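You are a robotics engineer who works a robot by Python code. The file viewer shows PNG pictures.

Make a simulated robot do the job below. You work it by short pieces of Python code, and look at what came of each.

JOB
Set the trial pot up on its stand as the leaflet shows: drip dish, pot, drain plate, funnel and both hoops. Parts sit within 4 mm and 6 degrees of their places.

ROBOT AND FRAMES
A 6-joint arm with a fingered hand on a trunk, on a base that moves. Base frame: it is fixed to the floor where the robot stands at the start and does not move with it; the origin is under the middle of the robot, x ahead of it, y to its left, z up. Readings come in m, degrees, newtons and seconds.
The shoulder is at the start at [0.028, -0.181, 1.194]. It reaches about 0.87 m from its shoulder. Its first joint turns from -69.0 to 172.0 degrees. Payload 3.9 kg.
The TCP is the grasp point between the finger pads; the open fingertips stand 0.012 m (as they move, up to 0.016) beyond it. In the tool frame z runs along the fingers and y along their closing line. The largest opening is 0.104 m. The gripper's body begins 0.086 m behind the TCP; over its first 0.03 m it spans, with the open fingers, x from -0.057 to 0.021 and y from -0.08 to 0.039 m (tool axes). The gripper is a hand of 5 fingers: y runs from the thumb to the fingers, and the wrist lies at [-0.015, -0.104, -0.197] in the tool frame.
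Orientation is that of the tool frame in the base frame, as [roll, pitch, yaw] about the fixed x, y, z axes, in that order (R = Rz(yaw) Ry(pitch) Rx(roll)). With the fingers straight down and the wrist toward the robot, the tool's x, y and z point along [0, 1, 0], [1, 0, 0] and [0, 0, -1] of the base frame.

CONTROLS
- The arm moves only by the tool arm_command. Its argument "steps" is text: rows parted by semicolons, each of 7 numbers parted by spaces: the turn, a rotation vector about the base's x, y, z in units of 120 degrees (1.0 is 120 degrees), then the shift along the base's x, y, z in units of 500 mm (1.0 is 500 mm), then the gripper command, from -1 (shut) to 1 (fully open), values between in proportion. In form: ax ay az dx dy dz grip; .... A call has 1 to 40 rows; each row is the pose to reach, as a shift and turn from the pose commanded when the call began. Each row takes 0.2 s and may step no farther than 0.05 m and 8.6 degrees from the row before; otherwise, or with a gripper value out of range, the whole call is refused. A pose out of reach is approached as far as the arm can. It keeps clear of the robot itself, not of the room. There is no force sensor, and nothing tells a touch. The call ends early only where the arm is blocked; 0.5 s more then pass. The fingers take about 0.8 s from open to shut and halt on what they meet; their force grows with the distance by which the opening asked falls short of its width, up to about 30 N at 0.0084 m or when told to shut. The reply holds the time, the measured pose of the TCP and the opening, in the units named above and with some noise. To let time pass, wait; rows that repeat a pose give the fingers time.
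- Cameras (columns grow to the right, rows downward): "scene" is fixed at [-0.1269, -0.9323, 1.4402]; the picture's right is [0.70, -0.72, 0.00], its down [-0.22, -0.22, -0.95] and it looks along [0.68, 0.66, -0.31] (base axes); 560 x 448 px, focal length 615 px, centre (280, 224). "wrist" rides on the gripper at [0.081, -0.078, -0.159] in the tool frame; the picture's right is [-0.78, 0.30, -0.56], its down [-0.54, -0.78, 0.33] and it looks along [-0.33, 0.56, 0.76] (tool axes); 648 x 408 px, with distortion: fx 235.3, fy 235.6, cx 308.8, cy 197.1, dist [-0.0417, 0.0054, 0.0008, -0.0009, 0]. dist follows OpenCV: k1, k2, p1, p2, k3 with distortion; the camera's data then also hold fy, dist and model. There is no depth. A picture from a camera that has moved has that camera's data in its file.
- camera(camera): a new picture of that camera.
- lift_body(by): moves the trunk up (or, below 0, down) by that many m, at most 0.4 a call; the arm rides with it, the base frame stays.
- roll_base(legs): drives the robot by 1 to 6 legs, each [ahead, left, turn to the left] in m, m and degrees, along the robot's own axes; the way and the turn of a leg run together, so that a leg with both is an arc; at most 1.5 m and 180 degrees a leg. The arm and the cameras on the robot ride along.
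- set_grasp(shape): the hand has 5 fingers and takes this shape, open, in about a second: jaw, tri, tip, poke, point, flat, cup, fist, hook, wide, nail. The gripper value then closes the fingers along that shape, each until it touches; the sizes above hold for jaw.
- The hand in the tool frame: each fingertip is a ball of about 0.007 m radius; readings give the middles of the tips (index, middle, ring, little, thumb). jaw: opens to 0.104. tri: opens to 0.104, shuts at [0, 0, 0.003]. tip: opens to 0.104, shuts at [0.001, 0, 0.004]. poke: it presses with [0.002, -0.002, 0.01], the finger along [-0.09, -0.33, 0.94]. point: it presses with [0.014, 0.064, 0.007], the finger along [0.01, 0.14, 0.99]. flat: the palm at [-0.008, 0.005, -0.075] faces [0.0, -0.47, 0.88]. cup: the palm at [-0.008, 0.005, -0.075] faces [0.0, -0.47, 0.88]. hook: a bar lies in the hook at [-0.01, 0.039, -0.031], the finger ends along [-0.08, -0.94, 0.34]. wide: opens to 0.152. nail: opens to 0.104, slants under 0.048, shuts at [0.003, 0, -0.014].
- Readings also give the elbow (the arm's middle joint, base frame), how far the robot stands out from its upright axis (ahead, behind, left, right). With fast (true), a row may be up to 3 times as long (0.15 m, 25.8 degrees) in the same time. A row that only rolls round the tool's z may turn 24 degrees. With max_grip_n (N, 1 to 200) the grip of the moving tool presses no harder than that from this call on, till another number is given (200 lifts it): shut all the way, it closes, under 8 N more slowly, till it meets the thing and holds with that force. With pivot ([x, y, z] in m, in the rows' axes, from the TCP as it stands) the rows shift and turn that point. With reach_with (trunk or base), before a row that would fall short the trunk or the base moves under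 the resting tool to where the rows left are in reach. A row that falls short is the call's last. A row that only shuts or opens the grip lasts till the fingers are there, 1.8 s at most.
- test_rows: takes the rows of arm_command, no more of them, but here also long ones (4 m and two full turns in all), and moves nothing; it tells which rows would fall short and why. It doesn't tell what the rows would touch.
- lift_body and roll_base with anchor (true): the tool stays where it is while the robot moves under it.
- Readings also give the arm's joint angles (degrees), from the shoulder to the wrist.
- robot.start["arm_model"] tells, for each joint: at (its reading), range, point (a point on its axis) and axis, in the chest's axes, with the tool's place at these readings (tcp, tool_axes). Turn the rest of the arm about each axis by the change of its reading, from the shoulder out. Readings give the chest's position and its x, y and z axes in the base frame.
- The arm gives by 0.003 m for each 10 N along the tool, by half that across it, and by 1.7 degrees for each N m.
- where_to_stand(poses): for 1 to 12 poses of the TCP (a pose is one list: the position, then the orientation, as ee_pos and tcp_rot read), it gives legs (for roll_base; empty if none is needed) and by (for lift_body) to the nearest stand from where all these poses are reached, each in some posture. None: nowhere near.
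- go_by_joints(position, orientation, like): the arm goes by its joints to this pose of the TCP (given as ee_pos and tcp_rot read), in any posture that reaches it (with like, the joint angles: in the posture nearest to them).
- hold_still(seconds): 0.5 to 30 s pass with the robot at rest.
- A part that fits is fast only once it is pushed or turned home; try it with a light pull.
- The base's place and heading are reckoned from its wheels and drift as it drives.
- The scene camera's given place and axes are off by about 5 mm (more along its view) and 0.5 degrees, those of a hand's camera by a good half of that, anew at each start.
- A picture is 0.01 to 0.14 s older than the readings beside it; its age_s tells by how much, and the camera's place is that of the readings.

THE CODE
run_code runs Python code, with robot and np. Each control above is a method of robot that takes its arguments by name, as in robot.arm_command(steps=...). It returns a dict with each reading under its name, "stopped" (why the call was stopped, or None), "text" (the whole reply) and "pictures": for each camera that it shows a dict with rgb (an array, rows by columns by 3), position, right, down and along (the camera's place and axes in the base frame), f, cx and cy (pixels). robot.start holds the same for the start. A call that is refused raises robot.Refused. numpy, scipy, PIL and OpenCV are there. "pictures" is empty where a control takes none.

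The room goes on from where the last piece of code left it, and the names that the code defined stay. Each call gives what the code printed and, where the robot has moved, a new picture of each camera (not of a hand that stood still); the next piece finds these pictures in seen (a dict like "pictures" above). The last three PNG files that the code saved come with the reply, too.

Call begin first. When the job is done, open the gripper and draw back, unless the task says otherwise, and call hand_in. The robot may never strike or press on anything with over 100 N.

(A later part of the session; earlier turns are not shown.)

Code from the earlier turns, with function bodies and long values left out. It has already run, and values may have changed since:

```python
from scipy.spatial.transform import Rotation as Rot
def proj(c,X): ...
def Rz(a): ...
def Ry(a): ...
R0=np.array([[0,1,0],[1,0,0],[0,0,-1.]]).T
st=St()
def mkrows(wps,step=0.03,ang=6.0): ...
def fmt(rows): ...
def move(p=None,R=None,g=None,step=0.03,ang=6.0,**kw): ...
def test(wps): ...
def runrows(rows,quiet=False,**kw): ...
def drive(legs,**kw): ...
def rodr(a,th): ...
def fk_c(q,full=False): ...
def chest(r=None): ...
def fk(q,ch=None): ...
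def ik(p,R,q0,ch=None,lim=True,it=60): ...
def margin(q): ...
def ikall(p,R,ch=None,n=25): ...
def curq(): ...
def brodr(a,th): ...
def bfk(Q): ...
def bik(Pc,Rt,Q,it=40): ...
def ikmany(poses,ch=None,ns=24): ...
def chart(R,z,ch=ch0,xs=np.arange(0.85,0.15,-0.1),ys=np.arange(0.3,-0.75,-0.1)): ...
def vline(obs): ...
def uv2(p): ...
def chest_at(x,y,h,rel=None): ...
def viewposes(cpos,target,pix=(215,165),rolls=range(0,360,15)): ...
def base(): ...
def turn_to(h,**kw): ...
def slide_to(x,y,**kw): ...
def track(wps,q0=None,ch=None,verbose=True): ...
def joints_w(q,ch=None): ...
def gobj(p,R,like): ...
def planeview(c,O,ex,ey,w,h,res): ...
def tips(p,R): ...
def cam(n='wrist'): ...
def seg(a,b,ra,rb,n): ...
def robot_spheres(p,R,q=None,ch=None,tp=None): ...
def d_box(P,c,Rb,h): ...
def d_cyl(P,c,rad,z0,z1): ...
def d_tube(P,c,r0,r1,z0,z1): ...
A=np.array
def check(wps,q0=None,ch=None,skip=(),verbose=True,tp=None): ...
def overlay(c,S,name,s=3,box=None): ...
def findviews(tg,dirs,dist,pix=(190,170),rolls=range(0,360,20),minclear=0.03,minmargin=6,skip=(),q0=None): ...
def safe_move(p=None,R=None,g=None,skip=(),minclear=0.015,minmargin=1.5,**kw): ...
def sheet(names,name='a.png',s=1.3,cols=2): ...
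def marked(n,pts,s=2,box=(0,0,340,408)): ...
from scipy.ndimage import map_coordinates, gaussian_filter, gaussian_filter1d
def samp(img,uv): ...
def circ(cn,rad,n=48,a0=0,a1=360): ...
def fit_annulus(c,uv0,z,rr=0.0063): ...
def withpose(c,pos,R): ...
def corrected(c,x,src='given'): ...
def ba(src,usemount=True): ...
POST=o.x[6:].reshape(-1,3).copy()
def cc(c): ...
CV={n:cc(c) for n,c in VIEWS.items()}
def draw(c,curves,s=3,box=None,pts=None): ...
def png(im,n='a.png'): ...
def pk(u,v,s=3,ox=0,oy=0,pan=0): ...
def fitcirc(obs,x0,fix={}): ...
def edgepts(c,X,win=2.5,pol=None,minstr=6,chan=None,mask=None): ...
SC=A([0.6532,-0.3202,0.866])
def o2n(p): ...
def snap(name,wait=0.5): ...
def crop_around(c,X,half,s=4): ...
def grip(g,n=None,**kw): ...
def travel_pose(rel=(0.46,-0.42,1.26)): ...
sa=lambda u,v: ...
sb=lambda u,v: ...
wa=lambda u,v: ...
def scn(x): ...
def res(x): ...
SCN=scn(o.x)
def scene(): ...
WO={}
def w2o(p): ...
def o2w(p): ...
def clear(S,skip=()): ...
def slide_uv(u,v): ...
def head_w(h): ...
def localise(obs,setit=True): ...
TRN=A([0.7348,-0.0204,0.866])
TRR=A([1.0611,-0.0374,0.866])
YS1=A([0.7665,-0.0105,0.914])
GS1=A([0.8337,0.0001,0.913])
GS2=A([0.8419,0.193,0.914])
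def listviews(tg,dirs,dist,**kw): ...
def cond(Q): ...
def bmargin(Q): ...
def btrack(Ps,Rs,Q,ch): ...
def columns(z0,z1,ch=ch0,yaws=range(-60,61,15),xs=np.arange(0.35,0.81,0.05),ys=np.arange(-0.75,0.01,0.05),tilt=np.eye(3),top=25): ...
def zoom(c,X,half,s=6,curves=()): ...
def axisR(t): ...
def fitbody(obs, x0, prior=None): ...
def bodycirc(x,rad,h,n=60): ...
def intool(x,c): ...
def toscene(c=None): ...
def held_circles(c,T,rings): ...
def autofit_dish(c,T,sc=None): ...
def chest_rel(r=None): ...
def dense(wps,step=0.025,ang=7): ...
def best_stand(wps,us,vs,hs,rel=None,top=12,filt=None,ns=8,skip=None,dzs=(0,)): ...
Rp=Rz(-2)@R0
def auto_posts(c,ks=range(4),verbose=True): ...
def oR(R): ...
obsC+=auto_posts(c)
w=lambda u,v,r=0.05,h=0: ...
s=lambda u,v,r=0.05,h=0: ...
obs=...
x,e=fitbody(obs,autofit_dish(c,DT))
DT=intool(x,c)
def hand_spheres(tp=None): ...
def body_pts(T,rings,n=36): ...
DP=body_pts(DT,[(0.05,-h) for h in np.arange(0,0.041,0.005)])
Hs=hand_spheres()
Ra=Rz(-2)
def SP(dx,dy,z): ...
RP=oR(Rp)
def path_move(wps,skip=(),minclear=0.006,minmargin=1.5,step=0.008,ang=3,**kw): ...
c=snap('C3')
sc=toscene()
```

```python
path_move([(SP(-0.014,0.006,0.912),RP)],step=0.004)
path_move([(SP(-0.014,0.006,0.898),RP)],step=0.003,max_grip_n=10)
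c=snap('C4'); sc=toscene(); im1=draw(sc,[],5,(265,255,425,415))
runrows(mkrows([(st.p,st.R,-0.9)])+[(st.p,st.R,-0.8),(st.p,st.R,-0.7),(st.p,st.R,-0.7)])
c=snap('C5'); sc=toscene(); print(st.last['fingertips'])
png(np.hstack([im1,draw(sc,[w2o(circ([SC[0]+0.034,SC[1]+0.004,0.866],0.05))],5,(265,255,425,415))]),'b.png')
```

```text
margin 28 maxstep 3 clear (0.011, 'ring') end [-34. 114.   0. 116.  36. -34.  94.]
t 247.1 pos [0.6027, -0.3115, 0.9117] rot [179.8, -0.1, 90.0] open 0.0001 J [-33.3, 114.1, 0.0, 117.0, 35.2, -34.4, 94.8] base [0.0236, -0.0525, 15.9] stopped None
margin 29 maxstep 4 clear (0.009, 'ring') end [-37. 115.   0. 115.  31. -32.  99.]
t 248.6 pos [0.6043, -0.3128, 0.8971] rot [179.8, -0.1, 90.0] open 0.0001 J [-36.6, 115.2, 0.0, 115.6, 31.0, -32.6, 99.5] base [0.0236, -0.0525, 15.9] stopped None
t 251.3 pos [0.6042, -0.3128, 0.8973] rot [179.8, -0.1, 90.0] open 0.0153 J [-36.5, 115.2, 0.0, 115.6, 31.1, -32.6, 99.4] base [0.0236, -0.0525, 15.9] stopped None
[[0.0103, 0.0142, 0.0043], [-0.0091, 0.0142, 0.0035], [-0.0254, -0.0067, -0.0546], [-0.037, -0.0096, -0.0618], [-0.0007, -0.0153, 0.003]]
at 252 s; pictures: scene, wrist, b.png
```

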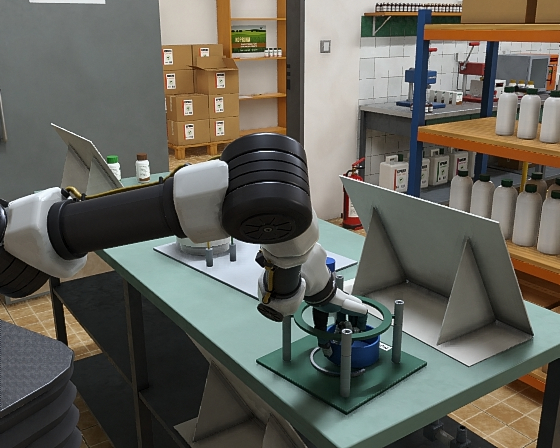

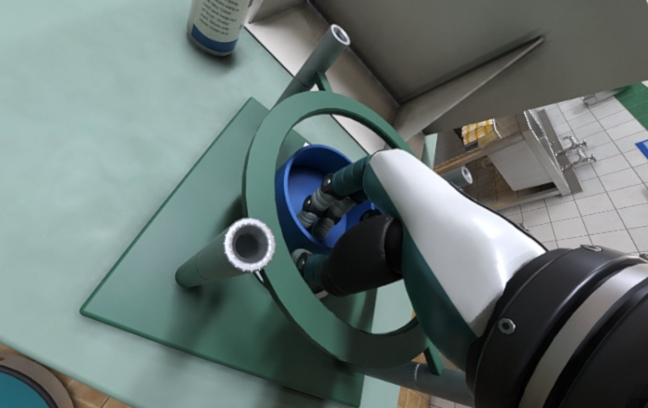

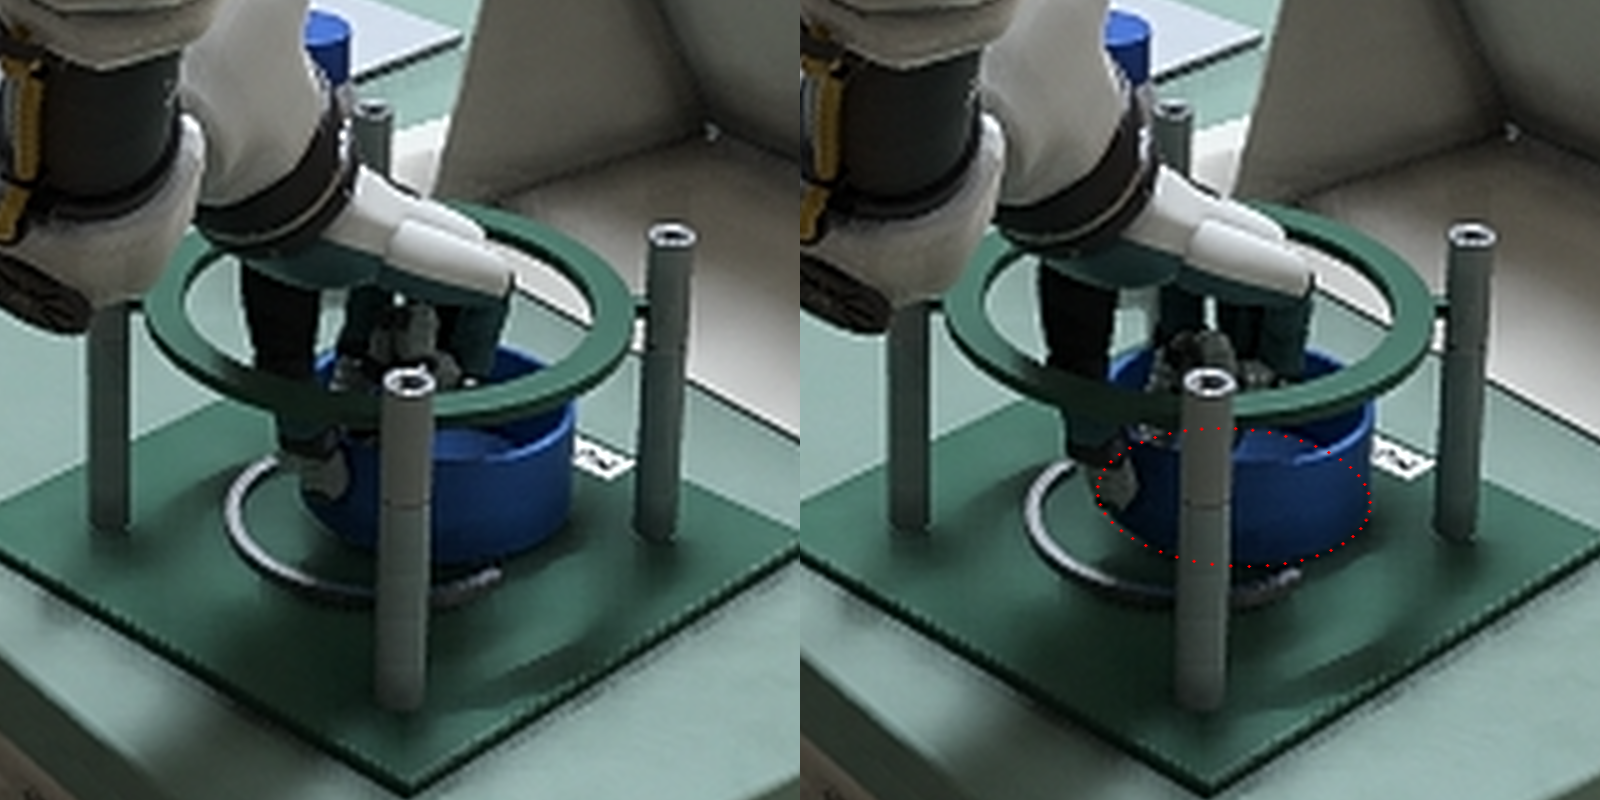

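```python
path_move([(SP(-0.014,0.006,0.926),RP)],step=0.006)
grip(-0.95,2,max_grip_n=10)
path_move([(SP(0.012,0.006,0.926),RP),(SP(0.012,0.006,0.900),RP)],step=0.006,minclear=0.004)
c=snap('C6'); sc=toscene(); print(st.last['fingertips'])
png(draw(sc,[w2o(circ([SC[0]+0.034,SC[1]+0.004,0.866],0.05))],5,(265,255,425,415)),'b.png')
```

```text
margin 27 maxstep 5 clear (0.01, 'ring') end [-31. 113.   0. 117.  40. -35.  90.]
t 253.1 pos [0.6022, -0.3117, 0.9266] rot [179.8, -0.1, 90.0] open 0.0153 J [-30.1, 113.3, 0.0, 118.3, 39.3, -36.2, 90.7] base [0.0236, -0.0525, 15.9] stopped None
t 254.5 pos [0.6024, -0.3118, 0.9264] rot [179.8, -0.1, 90.0] open 0.0045 J [-30.1, 113.3, 0.0, 118.2, 39.3, -36.1, 90.7] base [0.0236, -0.0525, 15.9] stopped None
margin 25 maxstep 4 clear (0.008, 'ring') end [-41. 122.   0. 109.  32. -26. 104.]
t 256.9 pos [0.6283, -0.3123, 0.8995] rot [179.8, -0.1, 90.0] open 0.004 J [-40.0, 121.6, 0.0, 109.9, 31.5, -26.5, 104.4] base [0.0236, -0.0525, 15.9] stopped None
[[0.0079, 0.0084, 0.0033], [-0.0091, 0.0091, 0.0036], [-0.0254, -0.0084, -0.0553], [-0.0362, -0.0082, -0.0623], [0.0007, -0.009, 0.0022]]
at 257 s; pictures: scene, wrist, b.png
```

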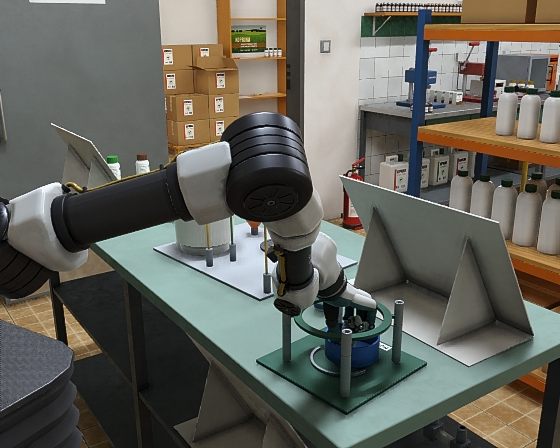

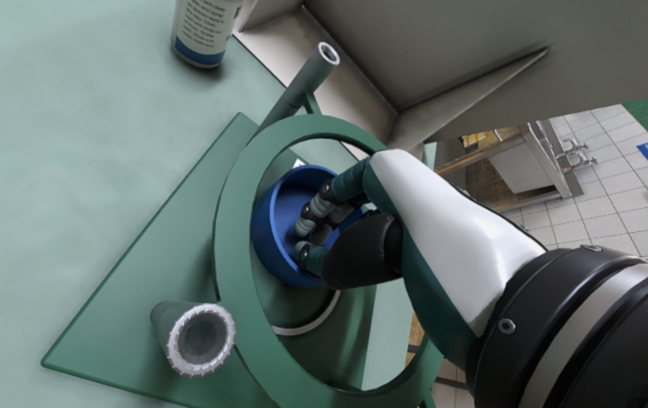

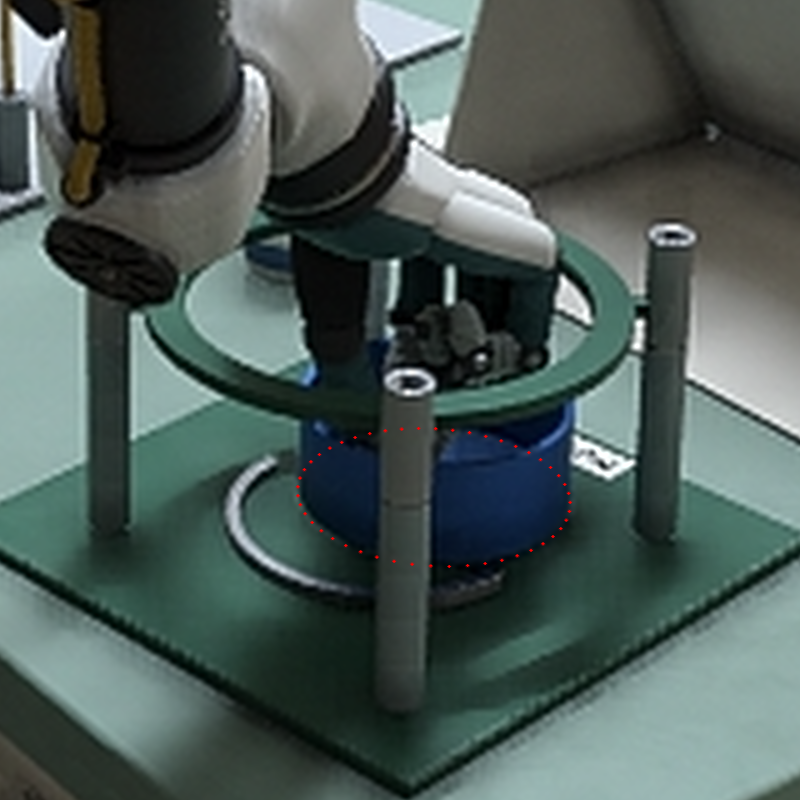

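```python
path_move([(SP(0.0,0.001,0.900),RP)],step=0.003,minclear=0.004)
runrows([(st.p,st.R,g) for g in np.linspace(-0.9,-0.25,12)])
c=snap('C7'); sc=toscene(); print(st.last['fingertips'])
D0=[w2o(circ([SC[0],SC[1],0.866],0.05)),w2o(circ([SC[0],SC[1],0.906],0.05))]
png(np.hstack([draw(sc,D0[:1],6,(285,290,405,410)),draw(c,D0,4,(210,140,390,320))]),'b.png')
```

```text
margin 28 maxstep 5 clear (0.011, 'ring') end [-38. 118.   0. 112.  33. -29. 100.]
t 258.8 pos [0.6167, -0.3168, 0.8999] rot [179.8, -0.1, 90.1] open 0.004 J [-37.8, 117.7, 0.0, 112.4, 32.3, -29.3, 100.2] base [0.0236, -0.0525, 15.9] stopped None
t 262.1 pos [0.6168, -0.317, 0.8998] rot [179.8, -0.1, 90.0] open 0.039 J [-37.8, 117.7, 0.0, 112.4, 32.4, -29.3, 100.1] base [0.0236, -0.0525, 15.9] stopped None
[[0.0076, 0.027, 0.0044], [-0.0093, 0.0268, 0.004], [-0.0254, -0.0084, -0.0553], [-0.0362, -0.0082, -0.0623], [-0.0007, -0.0282, 0.0029]]
at 263 s; pictures: scene, wrist, b.png
```

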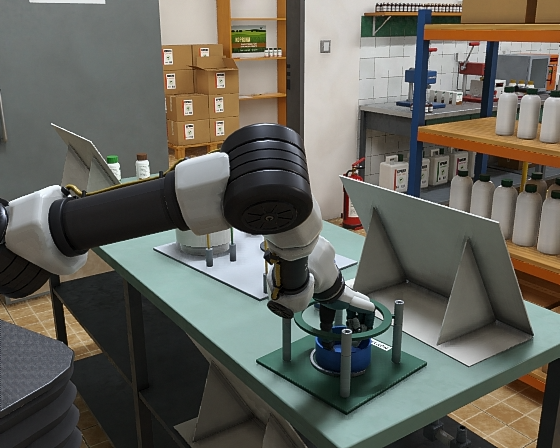

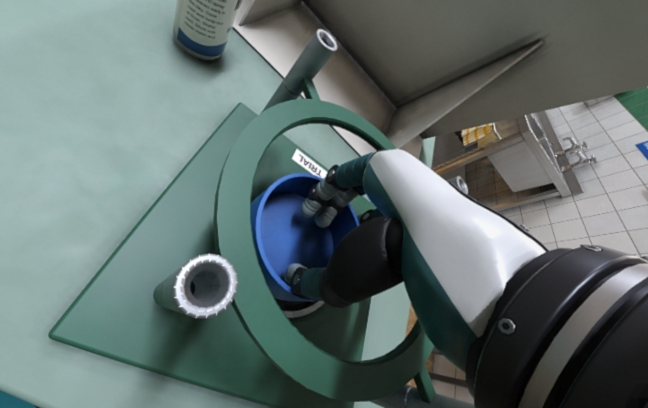

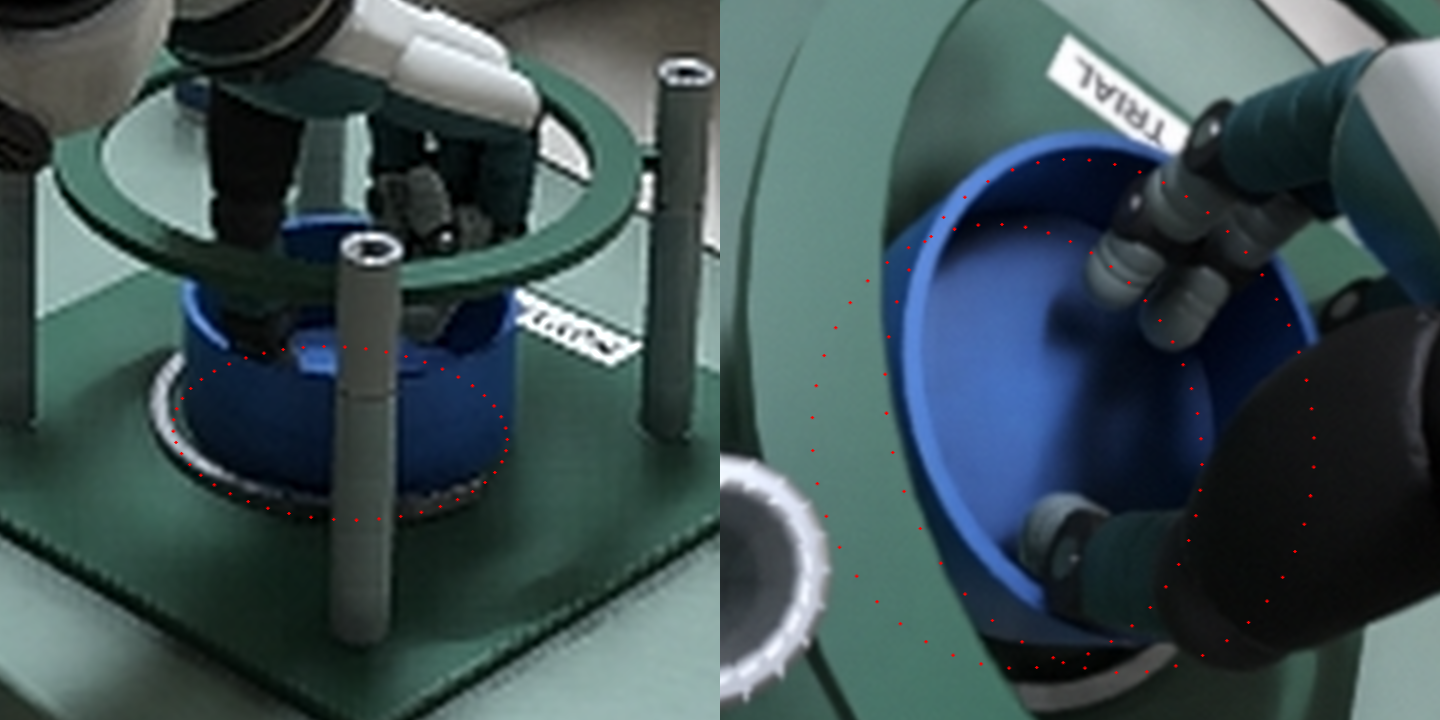

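```python
w=lambda u,v:(c,pk(u,v,4,210,140,720))
f=fitcirc([w(903,350),w(1080,130),w(960,187),w(1316,340),w(940,505),w(1020,592),w(1165,150)],[*SP(0,0,0.906),0.05],{2:0.906,3:0.05}); d=Ra.T@(o2w(f[0][:3])-SC); print(f,d)
path_move([(SP(-0.0055,0.0,0.900),RP)],step=0.002,minclear=0.004)
c=snap('C8'); sc=toscene()
png(np.hstack([draw(sc,D0[:1],6,(285,290,405,410)),draw(c,D0[1:],4,(210,140,390,320))]),'b.png')
```

```text
(array([ 0.62391809, -0.31795142,  0.906     ,  0.05      ]), np.float64(1.0921599307810546)) [0.00700899 0.00011093 0.04010518]
margin 29 maxstep 2 clear (0.012, 'ring') end [-37. 116.   0. 113.  33. -30.  98.]
t 263.7 pos [0.611, -0.3179, 0.8997] rot [179.8, -0.1, 90.0] open 0.0398 J [-36.7, 115.9, 0.0, 113.7, 32.6, -30.9, 98.3] base [0.0236, -0.0525, 15.9] stopped None
at 264 s; pictures: scene, wrist, b.png
```

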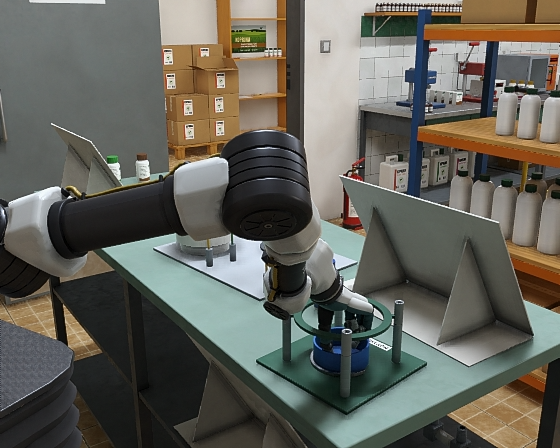

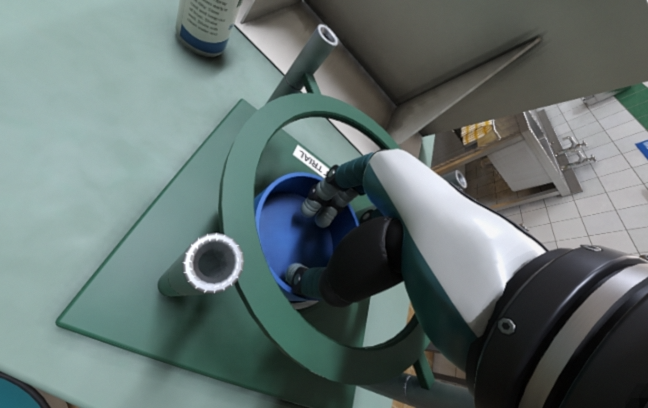

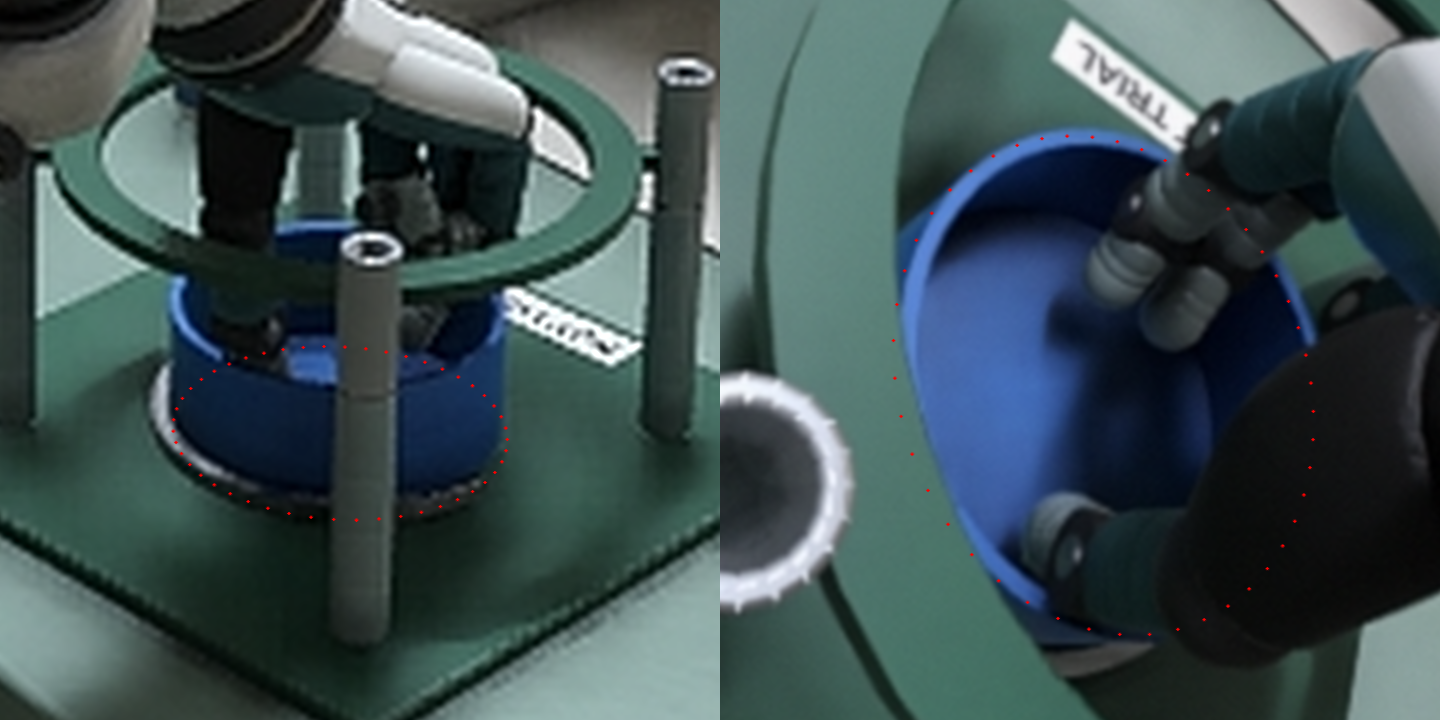

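```python
runrows([(st.p,st.R,g) for g in np.linspace(-0.3,-0.9,6)])
path_move([(SP(0.0,0.006,0.92),RP),(SP(-0.005,0.008,1.0),RP),(SP(-0.02,0.0,1.06),RP)],step=0.01,minclear=0.004)
V=findviews(w2o([*SC[:2],0.9]),[(0,88),(0,75),(-60,75)],0.31,pix=(170,190))
V=sorted(V,key=lambda v:v['dq']); 
for v in V[:5]: print(v['az'],v['el'],v['ro'],v['q'].round(0),v['cl'],v['dq'])
v=V[0]; safe_move(v['p'],v['R']); c=snap('C9')
png(zoom(c,SP(0,0,0.9),110,5,[w2o(circ([SC[0],SC[1],0.906],0.05)),w2o(circ([SC[0],SC[1],0.872],0.0567,30,88,268)),w2o(circ([SC[0],SC[1],0.96],0.073)),w2o(POST)])[0])
```

```text
t 268.4 pos [0.6109, -0.3177, 0.8999] rot [179.8, -0.1, 90.0] open 0.0053 J [-36.7, 115.9, 0.0, 113.7, 32.6, -30.9, 98.3] base [0.0236, -0.0525, 15.9] stopped None
margin 22 maxstep 4 clear (0.014, 'ring') end [ -4. 113.   0. 122.  70. -50.  65.]
t 272.8 pos [0.5963, -0.3185, 1.059] rot [-179.7, 0.1, 90.2] open 0.0055 J [-4.4, 114.0, 0.0, 122.6, 70.3, -49.5, 66.0] base [0.0236, -0.0525, 15.9] stopped None
-60 75 160 [-16. 133.   0. 112.  85. -58.  70.] (0.075, 'posts') 18.850698128479564
0 75 180 [  4.  97.   0. 112.  70. -69.  47.] (0.062, 'posts') 19.39404141288027
-60 75 140 [-22. 139.   0. 104.  94. -46.  45.] (0.074, 'posts') 24.953537236340253
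-60 75 180 [-13. 130.   0. 119.  83. -68.  93.] (0.059, 'posts') 26.805214034847324
0 88 260 [-13. 124.   0. 106.  97. -65.  76.] (0.05, 'posts') 26.964019174841567
margin 14 maxstep 3 clear (0.075, 'posts') end [-16. 133.   0. 112.  85. -58.  70.]
t 274.1 pos [0.5926, -0.3848, 1.0603] rot [-170.2, 17.7, 73.7] open 0.0055 J [-16.2, 133.7, 0.0, 113.0, 85.6, -57.6, 70.1] base [0.0236, -0.0525, 15.9] stopped None
at 275 s; pictures: scene, wrist, a.png
```

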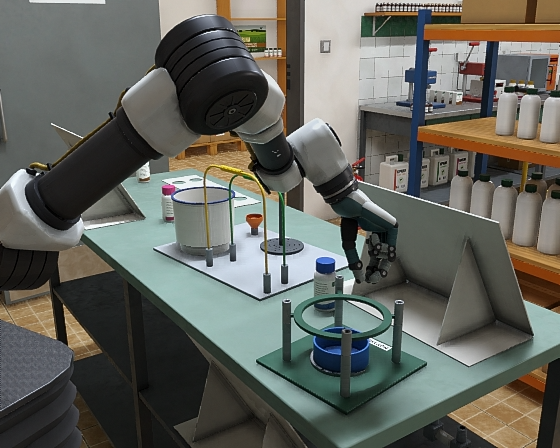

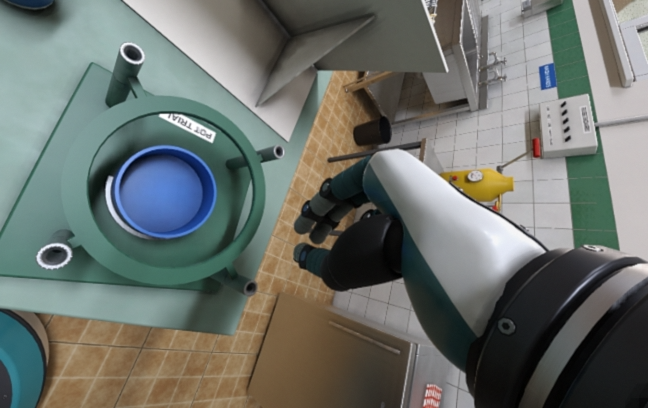

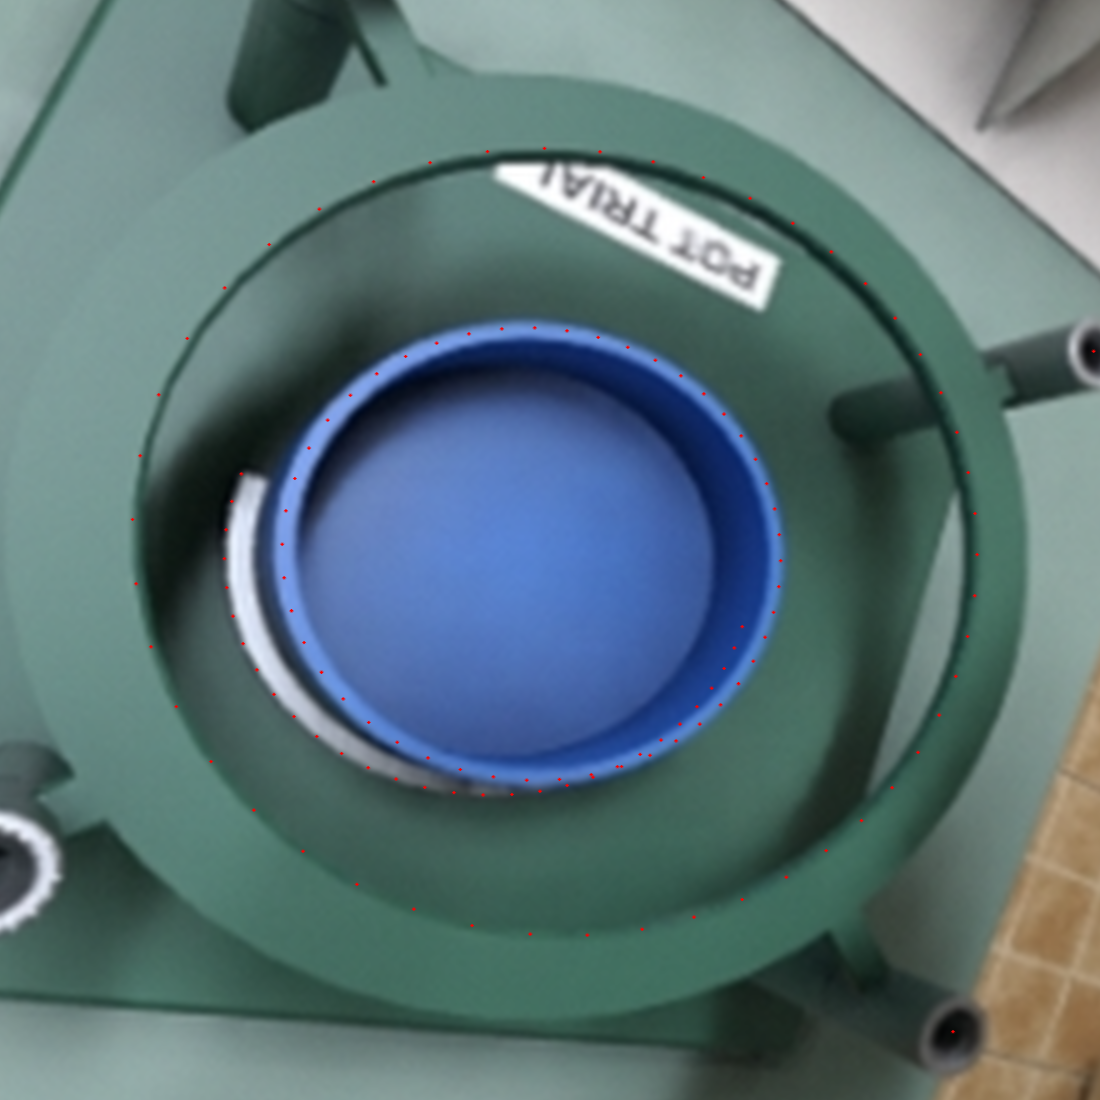

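```python
s=lambda u,v:(SCN,sb(u,v))
fb=fitcirc([s(207,560),s(260,596),s(340,606),s(430,602),s(500,572)],[0.85,0.325,0.866,0.07],{2:0.866}); print(fb)
ft=fitcirc([s(156,250),s(250,292),s(350,297),s(450,288),s(541,235),s(350,188),s(230,203),s(470,197)],[0.85,0.325,1.02,0.08],{0:fb[0][0],1:fb[0][1]}); print(ft)
ft=fitcirc([s(156,250),s(250,292),s(350,297),s(450,288),s(541,235),s(350,188),s(230,203),s(470,197)],[0.85,0.325,1.02,0.08]); print(ft)
WO['can']=lambda P:d_cyl(P,A([0.2,0.72]),0.14,0,0.35)
for hd in [-15,0]:
    Rg=Rz(hd)@Ry(-15)@R0; pg=A([0.85,0.325,0])-Rz(hd)@A([0.077,0,0])
    print('hd',hd); _=best_stand([(pg+A([0,0,1.13]),Rg),(pg+A([0,0,0.96]),Rg)],np.arange(0.02,0.24,0.04),np.arange(0.0,0.41,0.05),range(0,81,10),filt=lambda q:q[1]>80 and q[4]>0,skip=('pot','bench'),ns=6,top=6)
```

```text
(array([0.86337429, 0.33298215, 0.866     , 0.07138251]), np.float64(0.3173201762102915))
(array([0.86337429, 0.33298215, 1.01310976, 0.08629932]), np.float64(0.575910991316874))
(array([0.85378029, 0.3207017 , 1.01731817, 0.08545616]), np.float64(0.5756872281383979))
hd -15
[2.e-02 5.e-02 8.e+01 0.e+00] m26 c0.083 [-17 121   0  90  69 -81 109] [-40 118   0  90  60 -68 129] (0.066, 'yellow')
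[6.0e-02 1.5e-01 7.0e+01 0.0e+00] m25 c0.079 [ -9 122   0 111  66 -86 117] [-33 118   0 111  52 -77 137] (0.066, 'yellow')
[6.e-02 5.e-02 8.e+01 0.e+00] m24 c0.085 [-15 123   0  97  70 -85 115] [-38 120   0  98  60 -73 134] (0.066, 'yellow')
[2.0e-02 3.5e-01 5.0e+01 0.0e+00] m22 c0.060 [ -1 114   0 121  56 -83 105] [-28 108   0 119  35 -75 125] (0.066, 'yellow')
[1.e-01 5.e-02 8.e+01 0.e+00] m21 c0.088 [-14 126   0 103  73 -87 120] [-37 123   0 104  62 -76 140] (0.066, 'yellow')
[ 0.1   0.15 70.    0.  ] m20 c0.080 [ -8 127   0 117  70 -87 123] [-33 122   0 117  54 -80 143] (0.066, 'yellow')
hd 0
[2.e-02 1.e-01 7.e+01 0.e+00] m31 c0.075 [ -8 116   0 103  58 -73 100] [-33 112   0 103  41 -64 122] (0.046, 'yellow')
[6.e-02 1.e-01 7.e+01 0.e+00] m29 c0.075 [ -7 118   0 111  59 -78 105] [-32 113   0 110  41 -69 126] (0.046, 'yellow')
[2.e-02 0.e+00 8.e+01 0.e+00] m28 c0.079 [-15 118   0  90  63 -71  99] [-38 115   0  90  50 -59 121] (0.046, 'yellow')
[ 0.1  0.1 70.   0. ] m25 c0.077 [ -6 121   0 117  61 -80 112] [-32 116   0 116  42 -73 132] (0.046, 'yellow')
[ 0.1  0.  80.   0. ] m25 c0.085 [-12 122   0 104  64 -78 110] [-36 118   0 104  50 -69 131] (0.046, 'yellow')
[ 0.06  0.2  60.    0.  ] m22 c0.063 [ -2 114   0 121  55 -79 103] [-29 109   0 119  33 -72 123] (0.046, 'yellow')
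at 275 s; pictures: none, as the robot has not moved
```

```python
safe_move(st.p+A([0,0,0.06]),quiet=True)
p,R=travel_pose((0.47,-0.47,1.26)); R=Rz(-8)@R
safe_move(p,R)
r=robot.set_grasp(shape='jaw'); st.last=r; st.g=1
slide_uv(0.07,0.1); head_w(70)
c=snap('P0')
TRL=A([0.7559,0.4286,0.866]); YS2=A([0.7783,0.2115,0.914])
POT=A([0.854,0.322,1.017])
png(draw(c,[w2o([TRL,TRN,TRR,YS1,YS2,GS1,GS2]),w2o(circ(POT,0.085))],2.5))
```

```text
margin 9 maxstep 6 clear (0.144, 'posts') end [  4. 138.   0.  93. 130. -51.  13.]
t 277.9 pos [0.6047, -0.3759, 1.258] rot [-180.0, 0.0, 97.9] open 0.0055 J [4.1, 139.1, 0.0, 94.0, 130.5, -51.0, 13.9] base [0.0236, -0.0525, 15.9] stopped None
t 280.8 pos [0.6172, -0.2609, 1.2586] rot [-179.9, 0.0, 97.7] open 0.097 J [4.1, 139.0, 0.0, 93.9, 130.5, -51.1, 13.8] base [0.0349, 0.0635, 15.8] stopped None
t 283.7 pos [0.6323, 0.3568, 1.2595] rot [-179.8, 0.0, 153.1] open 0.097 J [4.1, 139.1, 0.0, 94.0, 130.5, -51.1, 13.9] base [0.0326, 0.0637, 71.0] stopped None
at 285 s; pictures: scene, wrist, a.png
```

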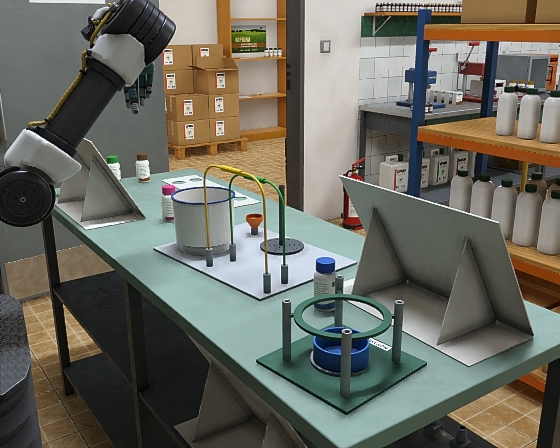

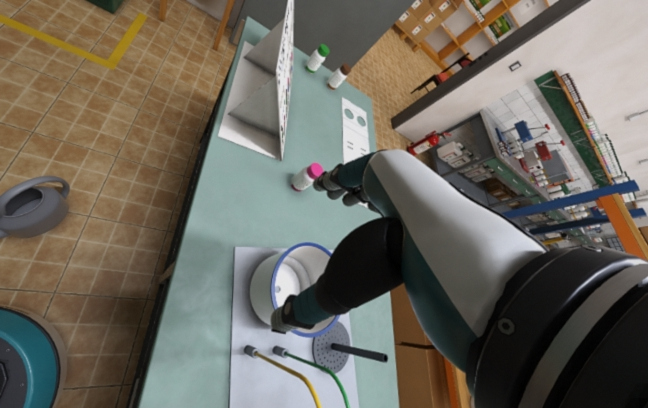

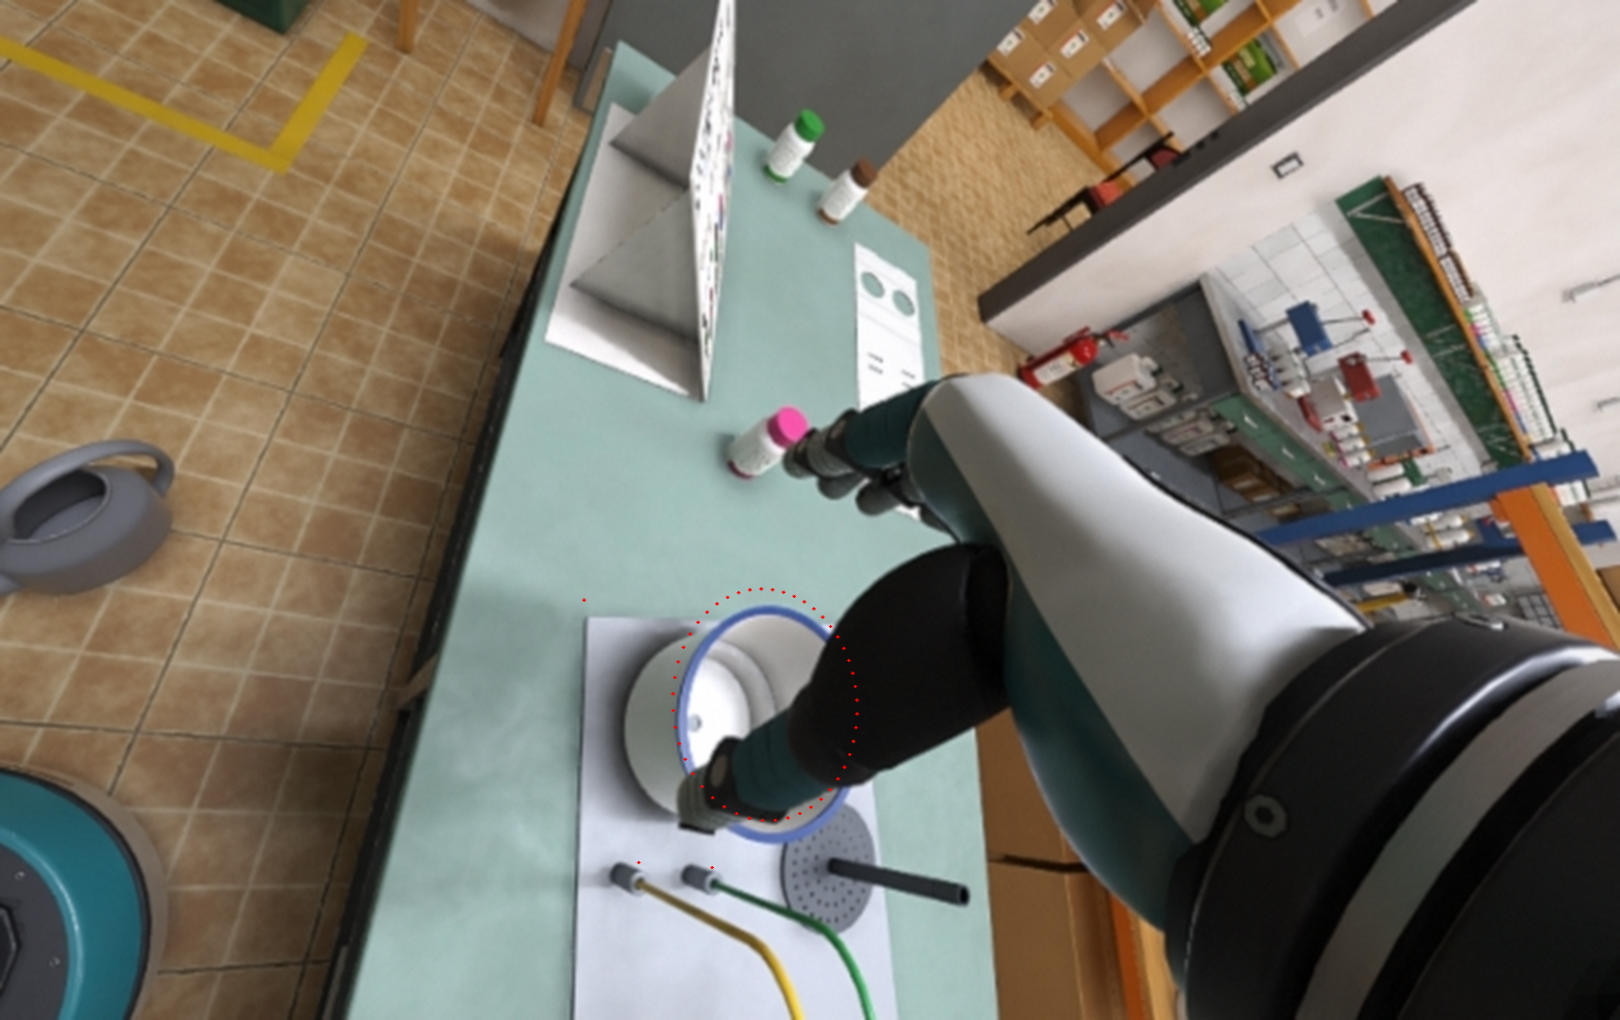

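```python
localise([(c,TRL,wa(587,617)),(c,YS2,wa(637,883)),(c,GS2,wa(711,884))])
HD=-8; RGp=oR(Rz(HD)@Ry(-15)@R0)
def PP(back,left,z): return w2o(np.r_[(POT+Rz(HD)@A([-back,left,0]))[:2],z])
safe_move(PP(0.12,-0.03,1.22),oR(Rz(15)@R0)); snap('P1')
safe_move(PP(0.10,-0.02,1.17),RGp); snap('P2')
safe_move(PP(0.08,0.0,1.08),RGp); snap('P3')
png(np.hstack([draw(CV[n],[w2o([TRL,TRN,TRR,YS1,YS2,GS1,GS2]),w2o(circ(POT,0.085))],2,(130,60,410,408)) for n in ['P1','P2','P3']]))
```

```text
odo [-0.0511 -0.0246 -0.0007] 1.24 res [-0.4 -1.   0.3 -0.3  0.2  1.4 -0.3]
margin 10 maxstep 7 clear (0.119, 'yellow') end [  9. 127.   0. 106.  91. -73.  75.]
t 289.5 pos [0.6733, 0.3004, 1.2197] rot [179.8, 0.3, 105.9] open 0.097 J [8.1, 127.9, 0.0, 106.9, 91.1, -72.4, 76.2] base [0.0326, 0.0637, 71.0] stopped None
margin 19 maxstep 5 clear (0.083, 'yellow') end [ -5. 128.   0. 113.  71. -82. 112.]
t 292.1 pos [0.6956, 0.3083, 1.1692] rot [164.7, -0.1, 82.9] open 0.097 J [-5.2, 129.2, 0.0, 113.8, 71.0, -82.0, 113.5] base [0.0326, 0.0637, 71.0] stopped None
margin 20 maxstep 2 clear (0.056, 'pot') end [-19. 125.   0. 110.  62. -76. 121.]
t 294.5 pos [0.7168, 0.3264, 1.0791] rot [165.0, 0.1, 83.0] open 0.097 J [-18.8, 126.2, 0.0, 110.8, 62.7, -76.0, 121.7] base [0.0326, 0.0637, 71.0] stopped None
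at 296 s; pictures: scene, wrist, a.png
```

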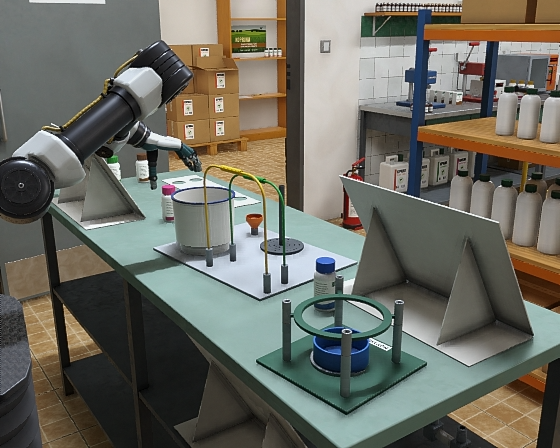

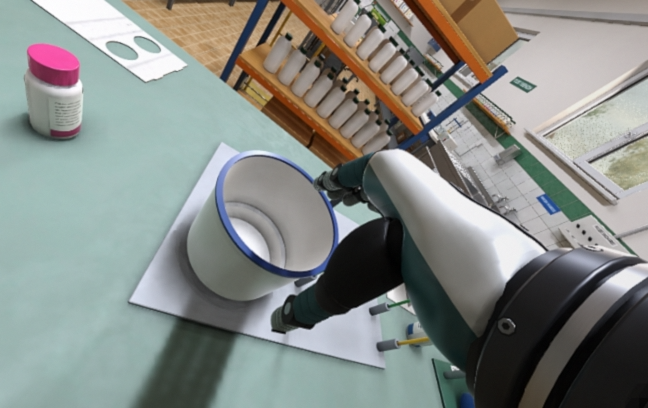

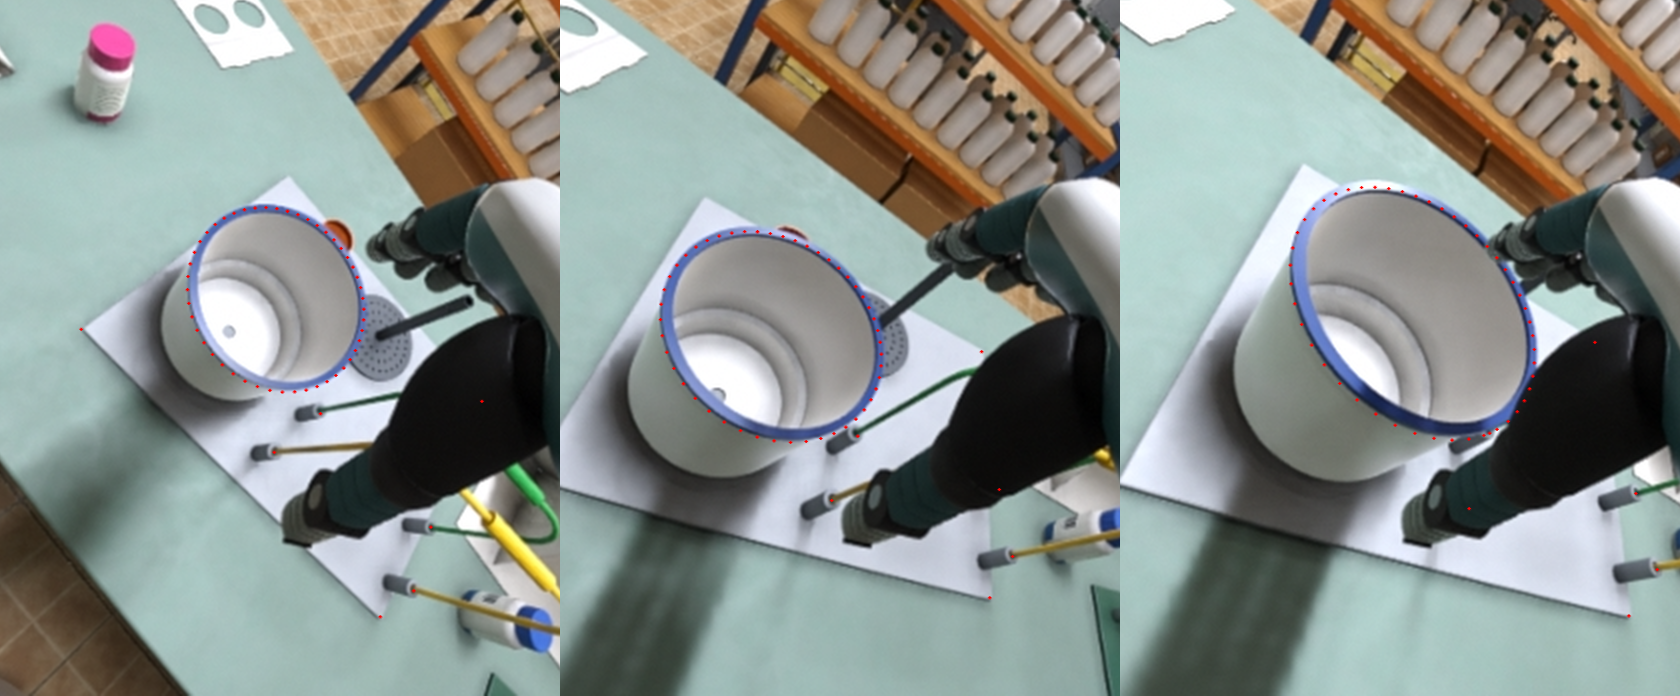

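```python
def radial_edges(c,x,rad,h,chan,pol,win=4,minstr=8,n=72,keep=None):
    img=gaussian_filter(c['rgb'].astype(float)@A(chan),0.5); R=axisR(x[3:5])
    X=x[:3]+circ([0,0,h],rad,n)@R.T; X2=x[:3]+circ([0,0,h],rad+0.001,n)@R.T
    uv=proj(c,X); t=np.roll(uv,-1,0)-np.roll(uv,1,0); t/=np.linalg.norm(t,axis=1,keepdims=True); nr=np.c_[t[:,1],-t[:,0]]
    nr*=np.sign(((proj(c,X2)-uv)*nr).sum(1))[:,None]; ss=np.arange(-win,win+.01,0.1); out=[]
    for j,(p,nn) in enumerate(zip(uv,nr)):
        if not(4<p[0]<img.shape[1]-5 and 4<p[1]<img.shape[0]-5): continue
        if keep is not None and not keep(X[j],p): continue
        L=p+ss[:,None]*nn; g=gaussian_filter1d(samp(img,L),5,order=1)*10*pol; i=g.argmax()
        if 2<i<len(ss)-3 and g[i]>minstr: out.append(L[i])
    return out
BLUE=[-0.7,-0.3,1.0]
x=np.r_[w2o(POT),0,0]
for it in range(2):
    ob={}
    for nm,rad,pol in [('in',0.078,1),('out',0.0845,-1)]:
        ob[nm]=[(CV[n],uv) for n in ['P1','P2','P3'] for uv in radial_edges(CV[n],x,rad,0,BLUE,pol,win=4 if it==0 else 3,minstr=12)]
        f=fitcirc(ob[nm],[*x[:3],rad]); print(nm,len(ob[nm]),f[0].round(4),round(f[1],2),o2w(f[0][:3]).round(4))
        if nm=='in': xn=f[0][:3]
    x=np.r_[xn,0,0]
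c=CV['P3']; png(draw(c,[circ(x[:3],0.078),circ(x[:3],0.0845)],5,(170,130,360,320)))
c=CV['P2']; png(draw(c,[],6,(150,160,310,310)),'b.png')
```

```text
in 202 [0.7968 0.3165 1.0191 0.0781] 0.28 [0.855  0.3227 1.0198]
out 197 [0.7979 0.3162 1.0189 0.0858] 0.47 [0.8561 0.3223 1.0196]
in 203 [0.7968 0.3165 1.0191 0.0781] 0.29 [0.8551 0.3226 1.0197]
out 198 [0.7977 0.3163 1.0192 0.0858] 0.48 [0.856  0.3224 1.0199]
at 296 s; pictures: a.png, b.png
```

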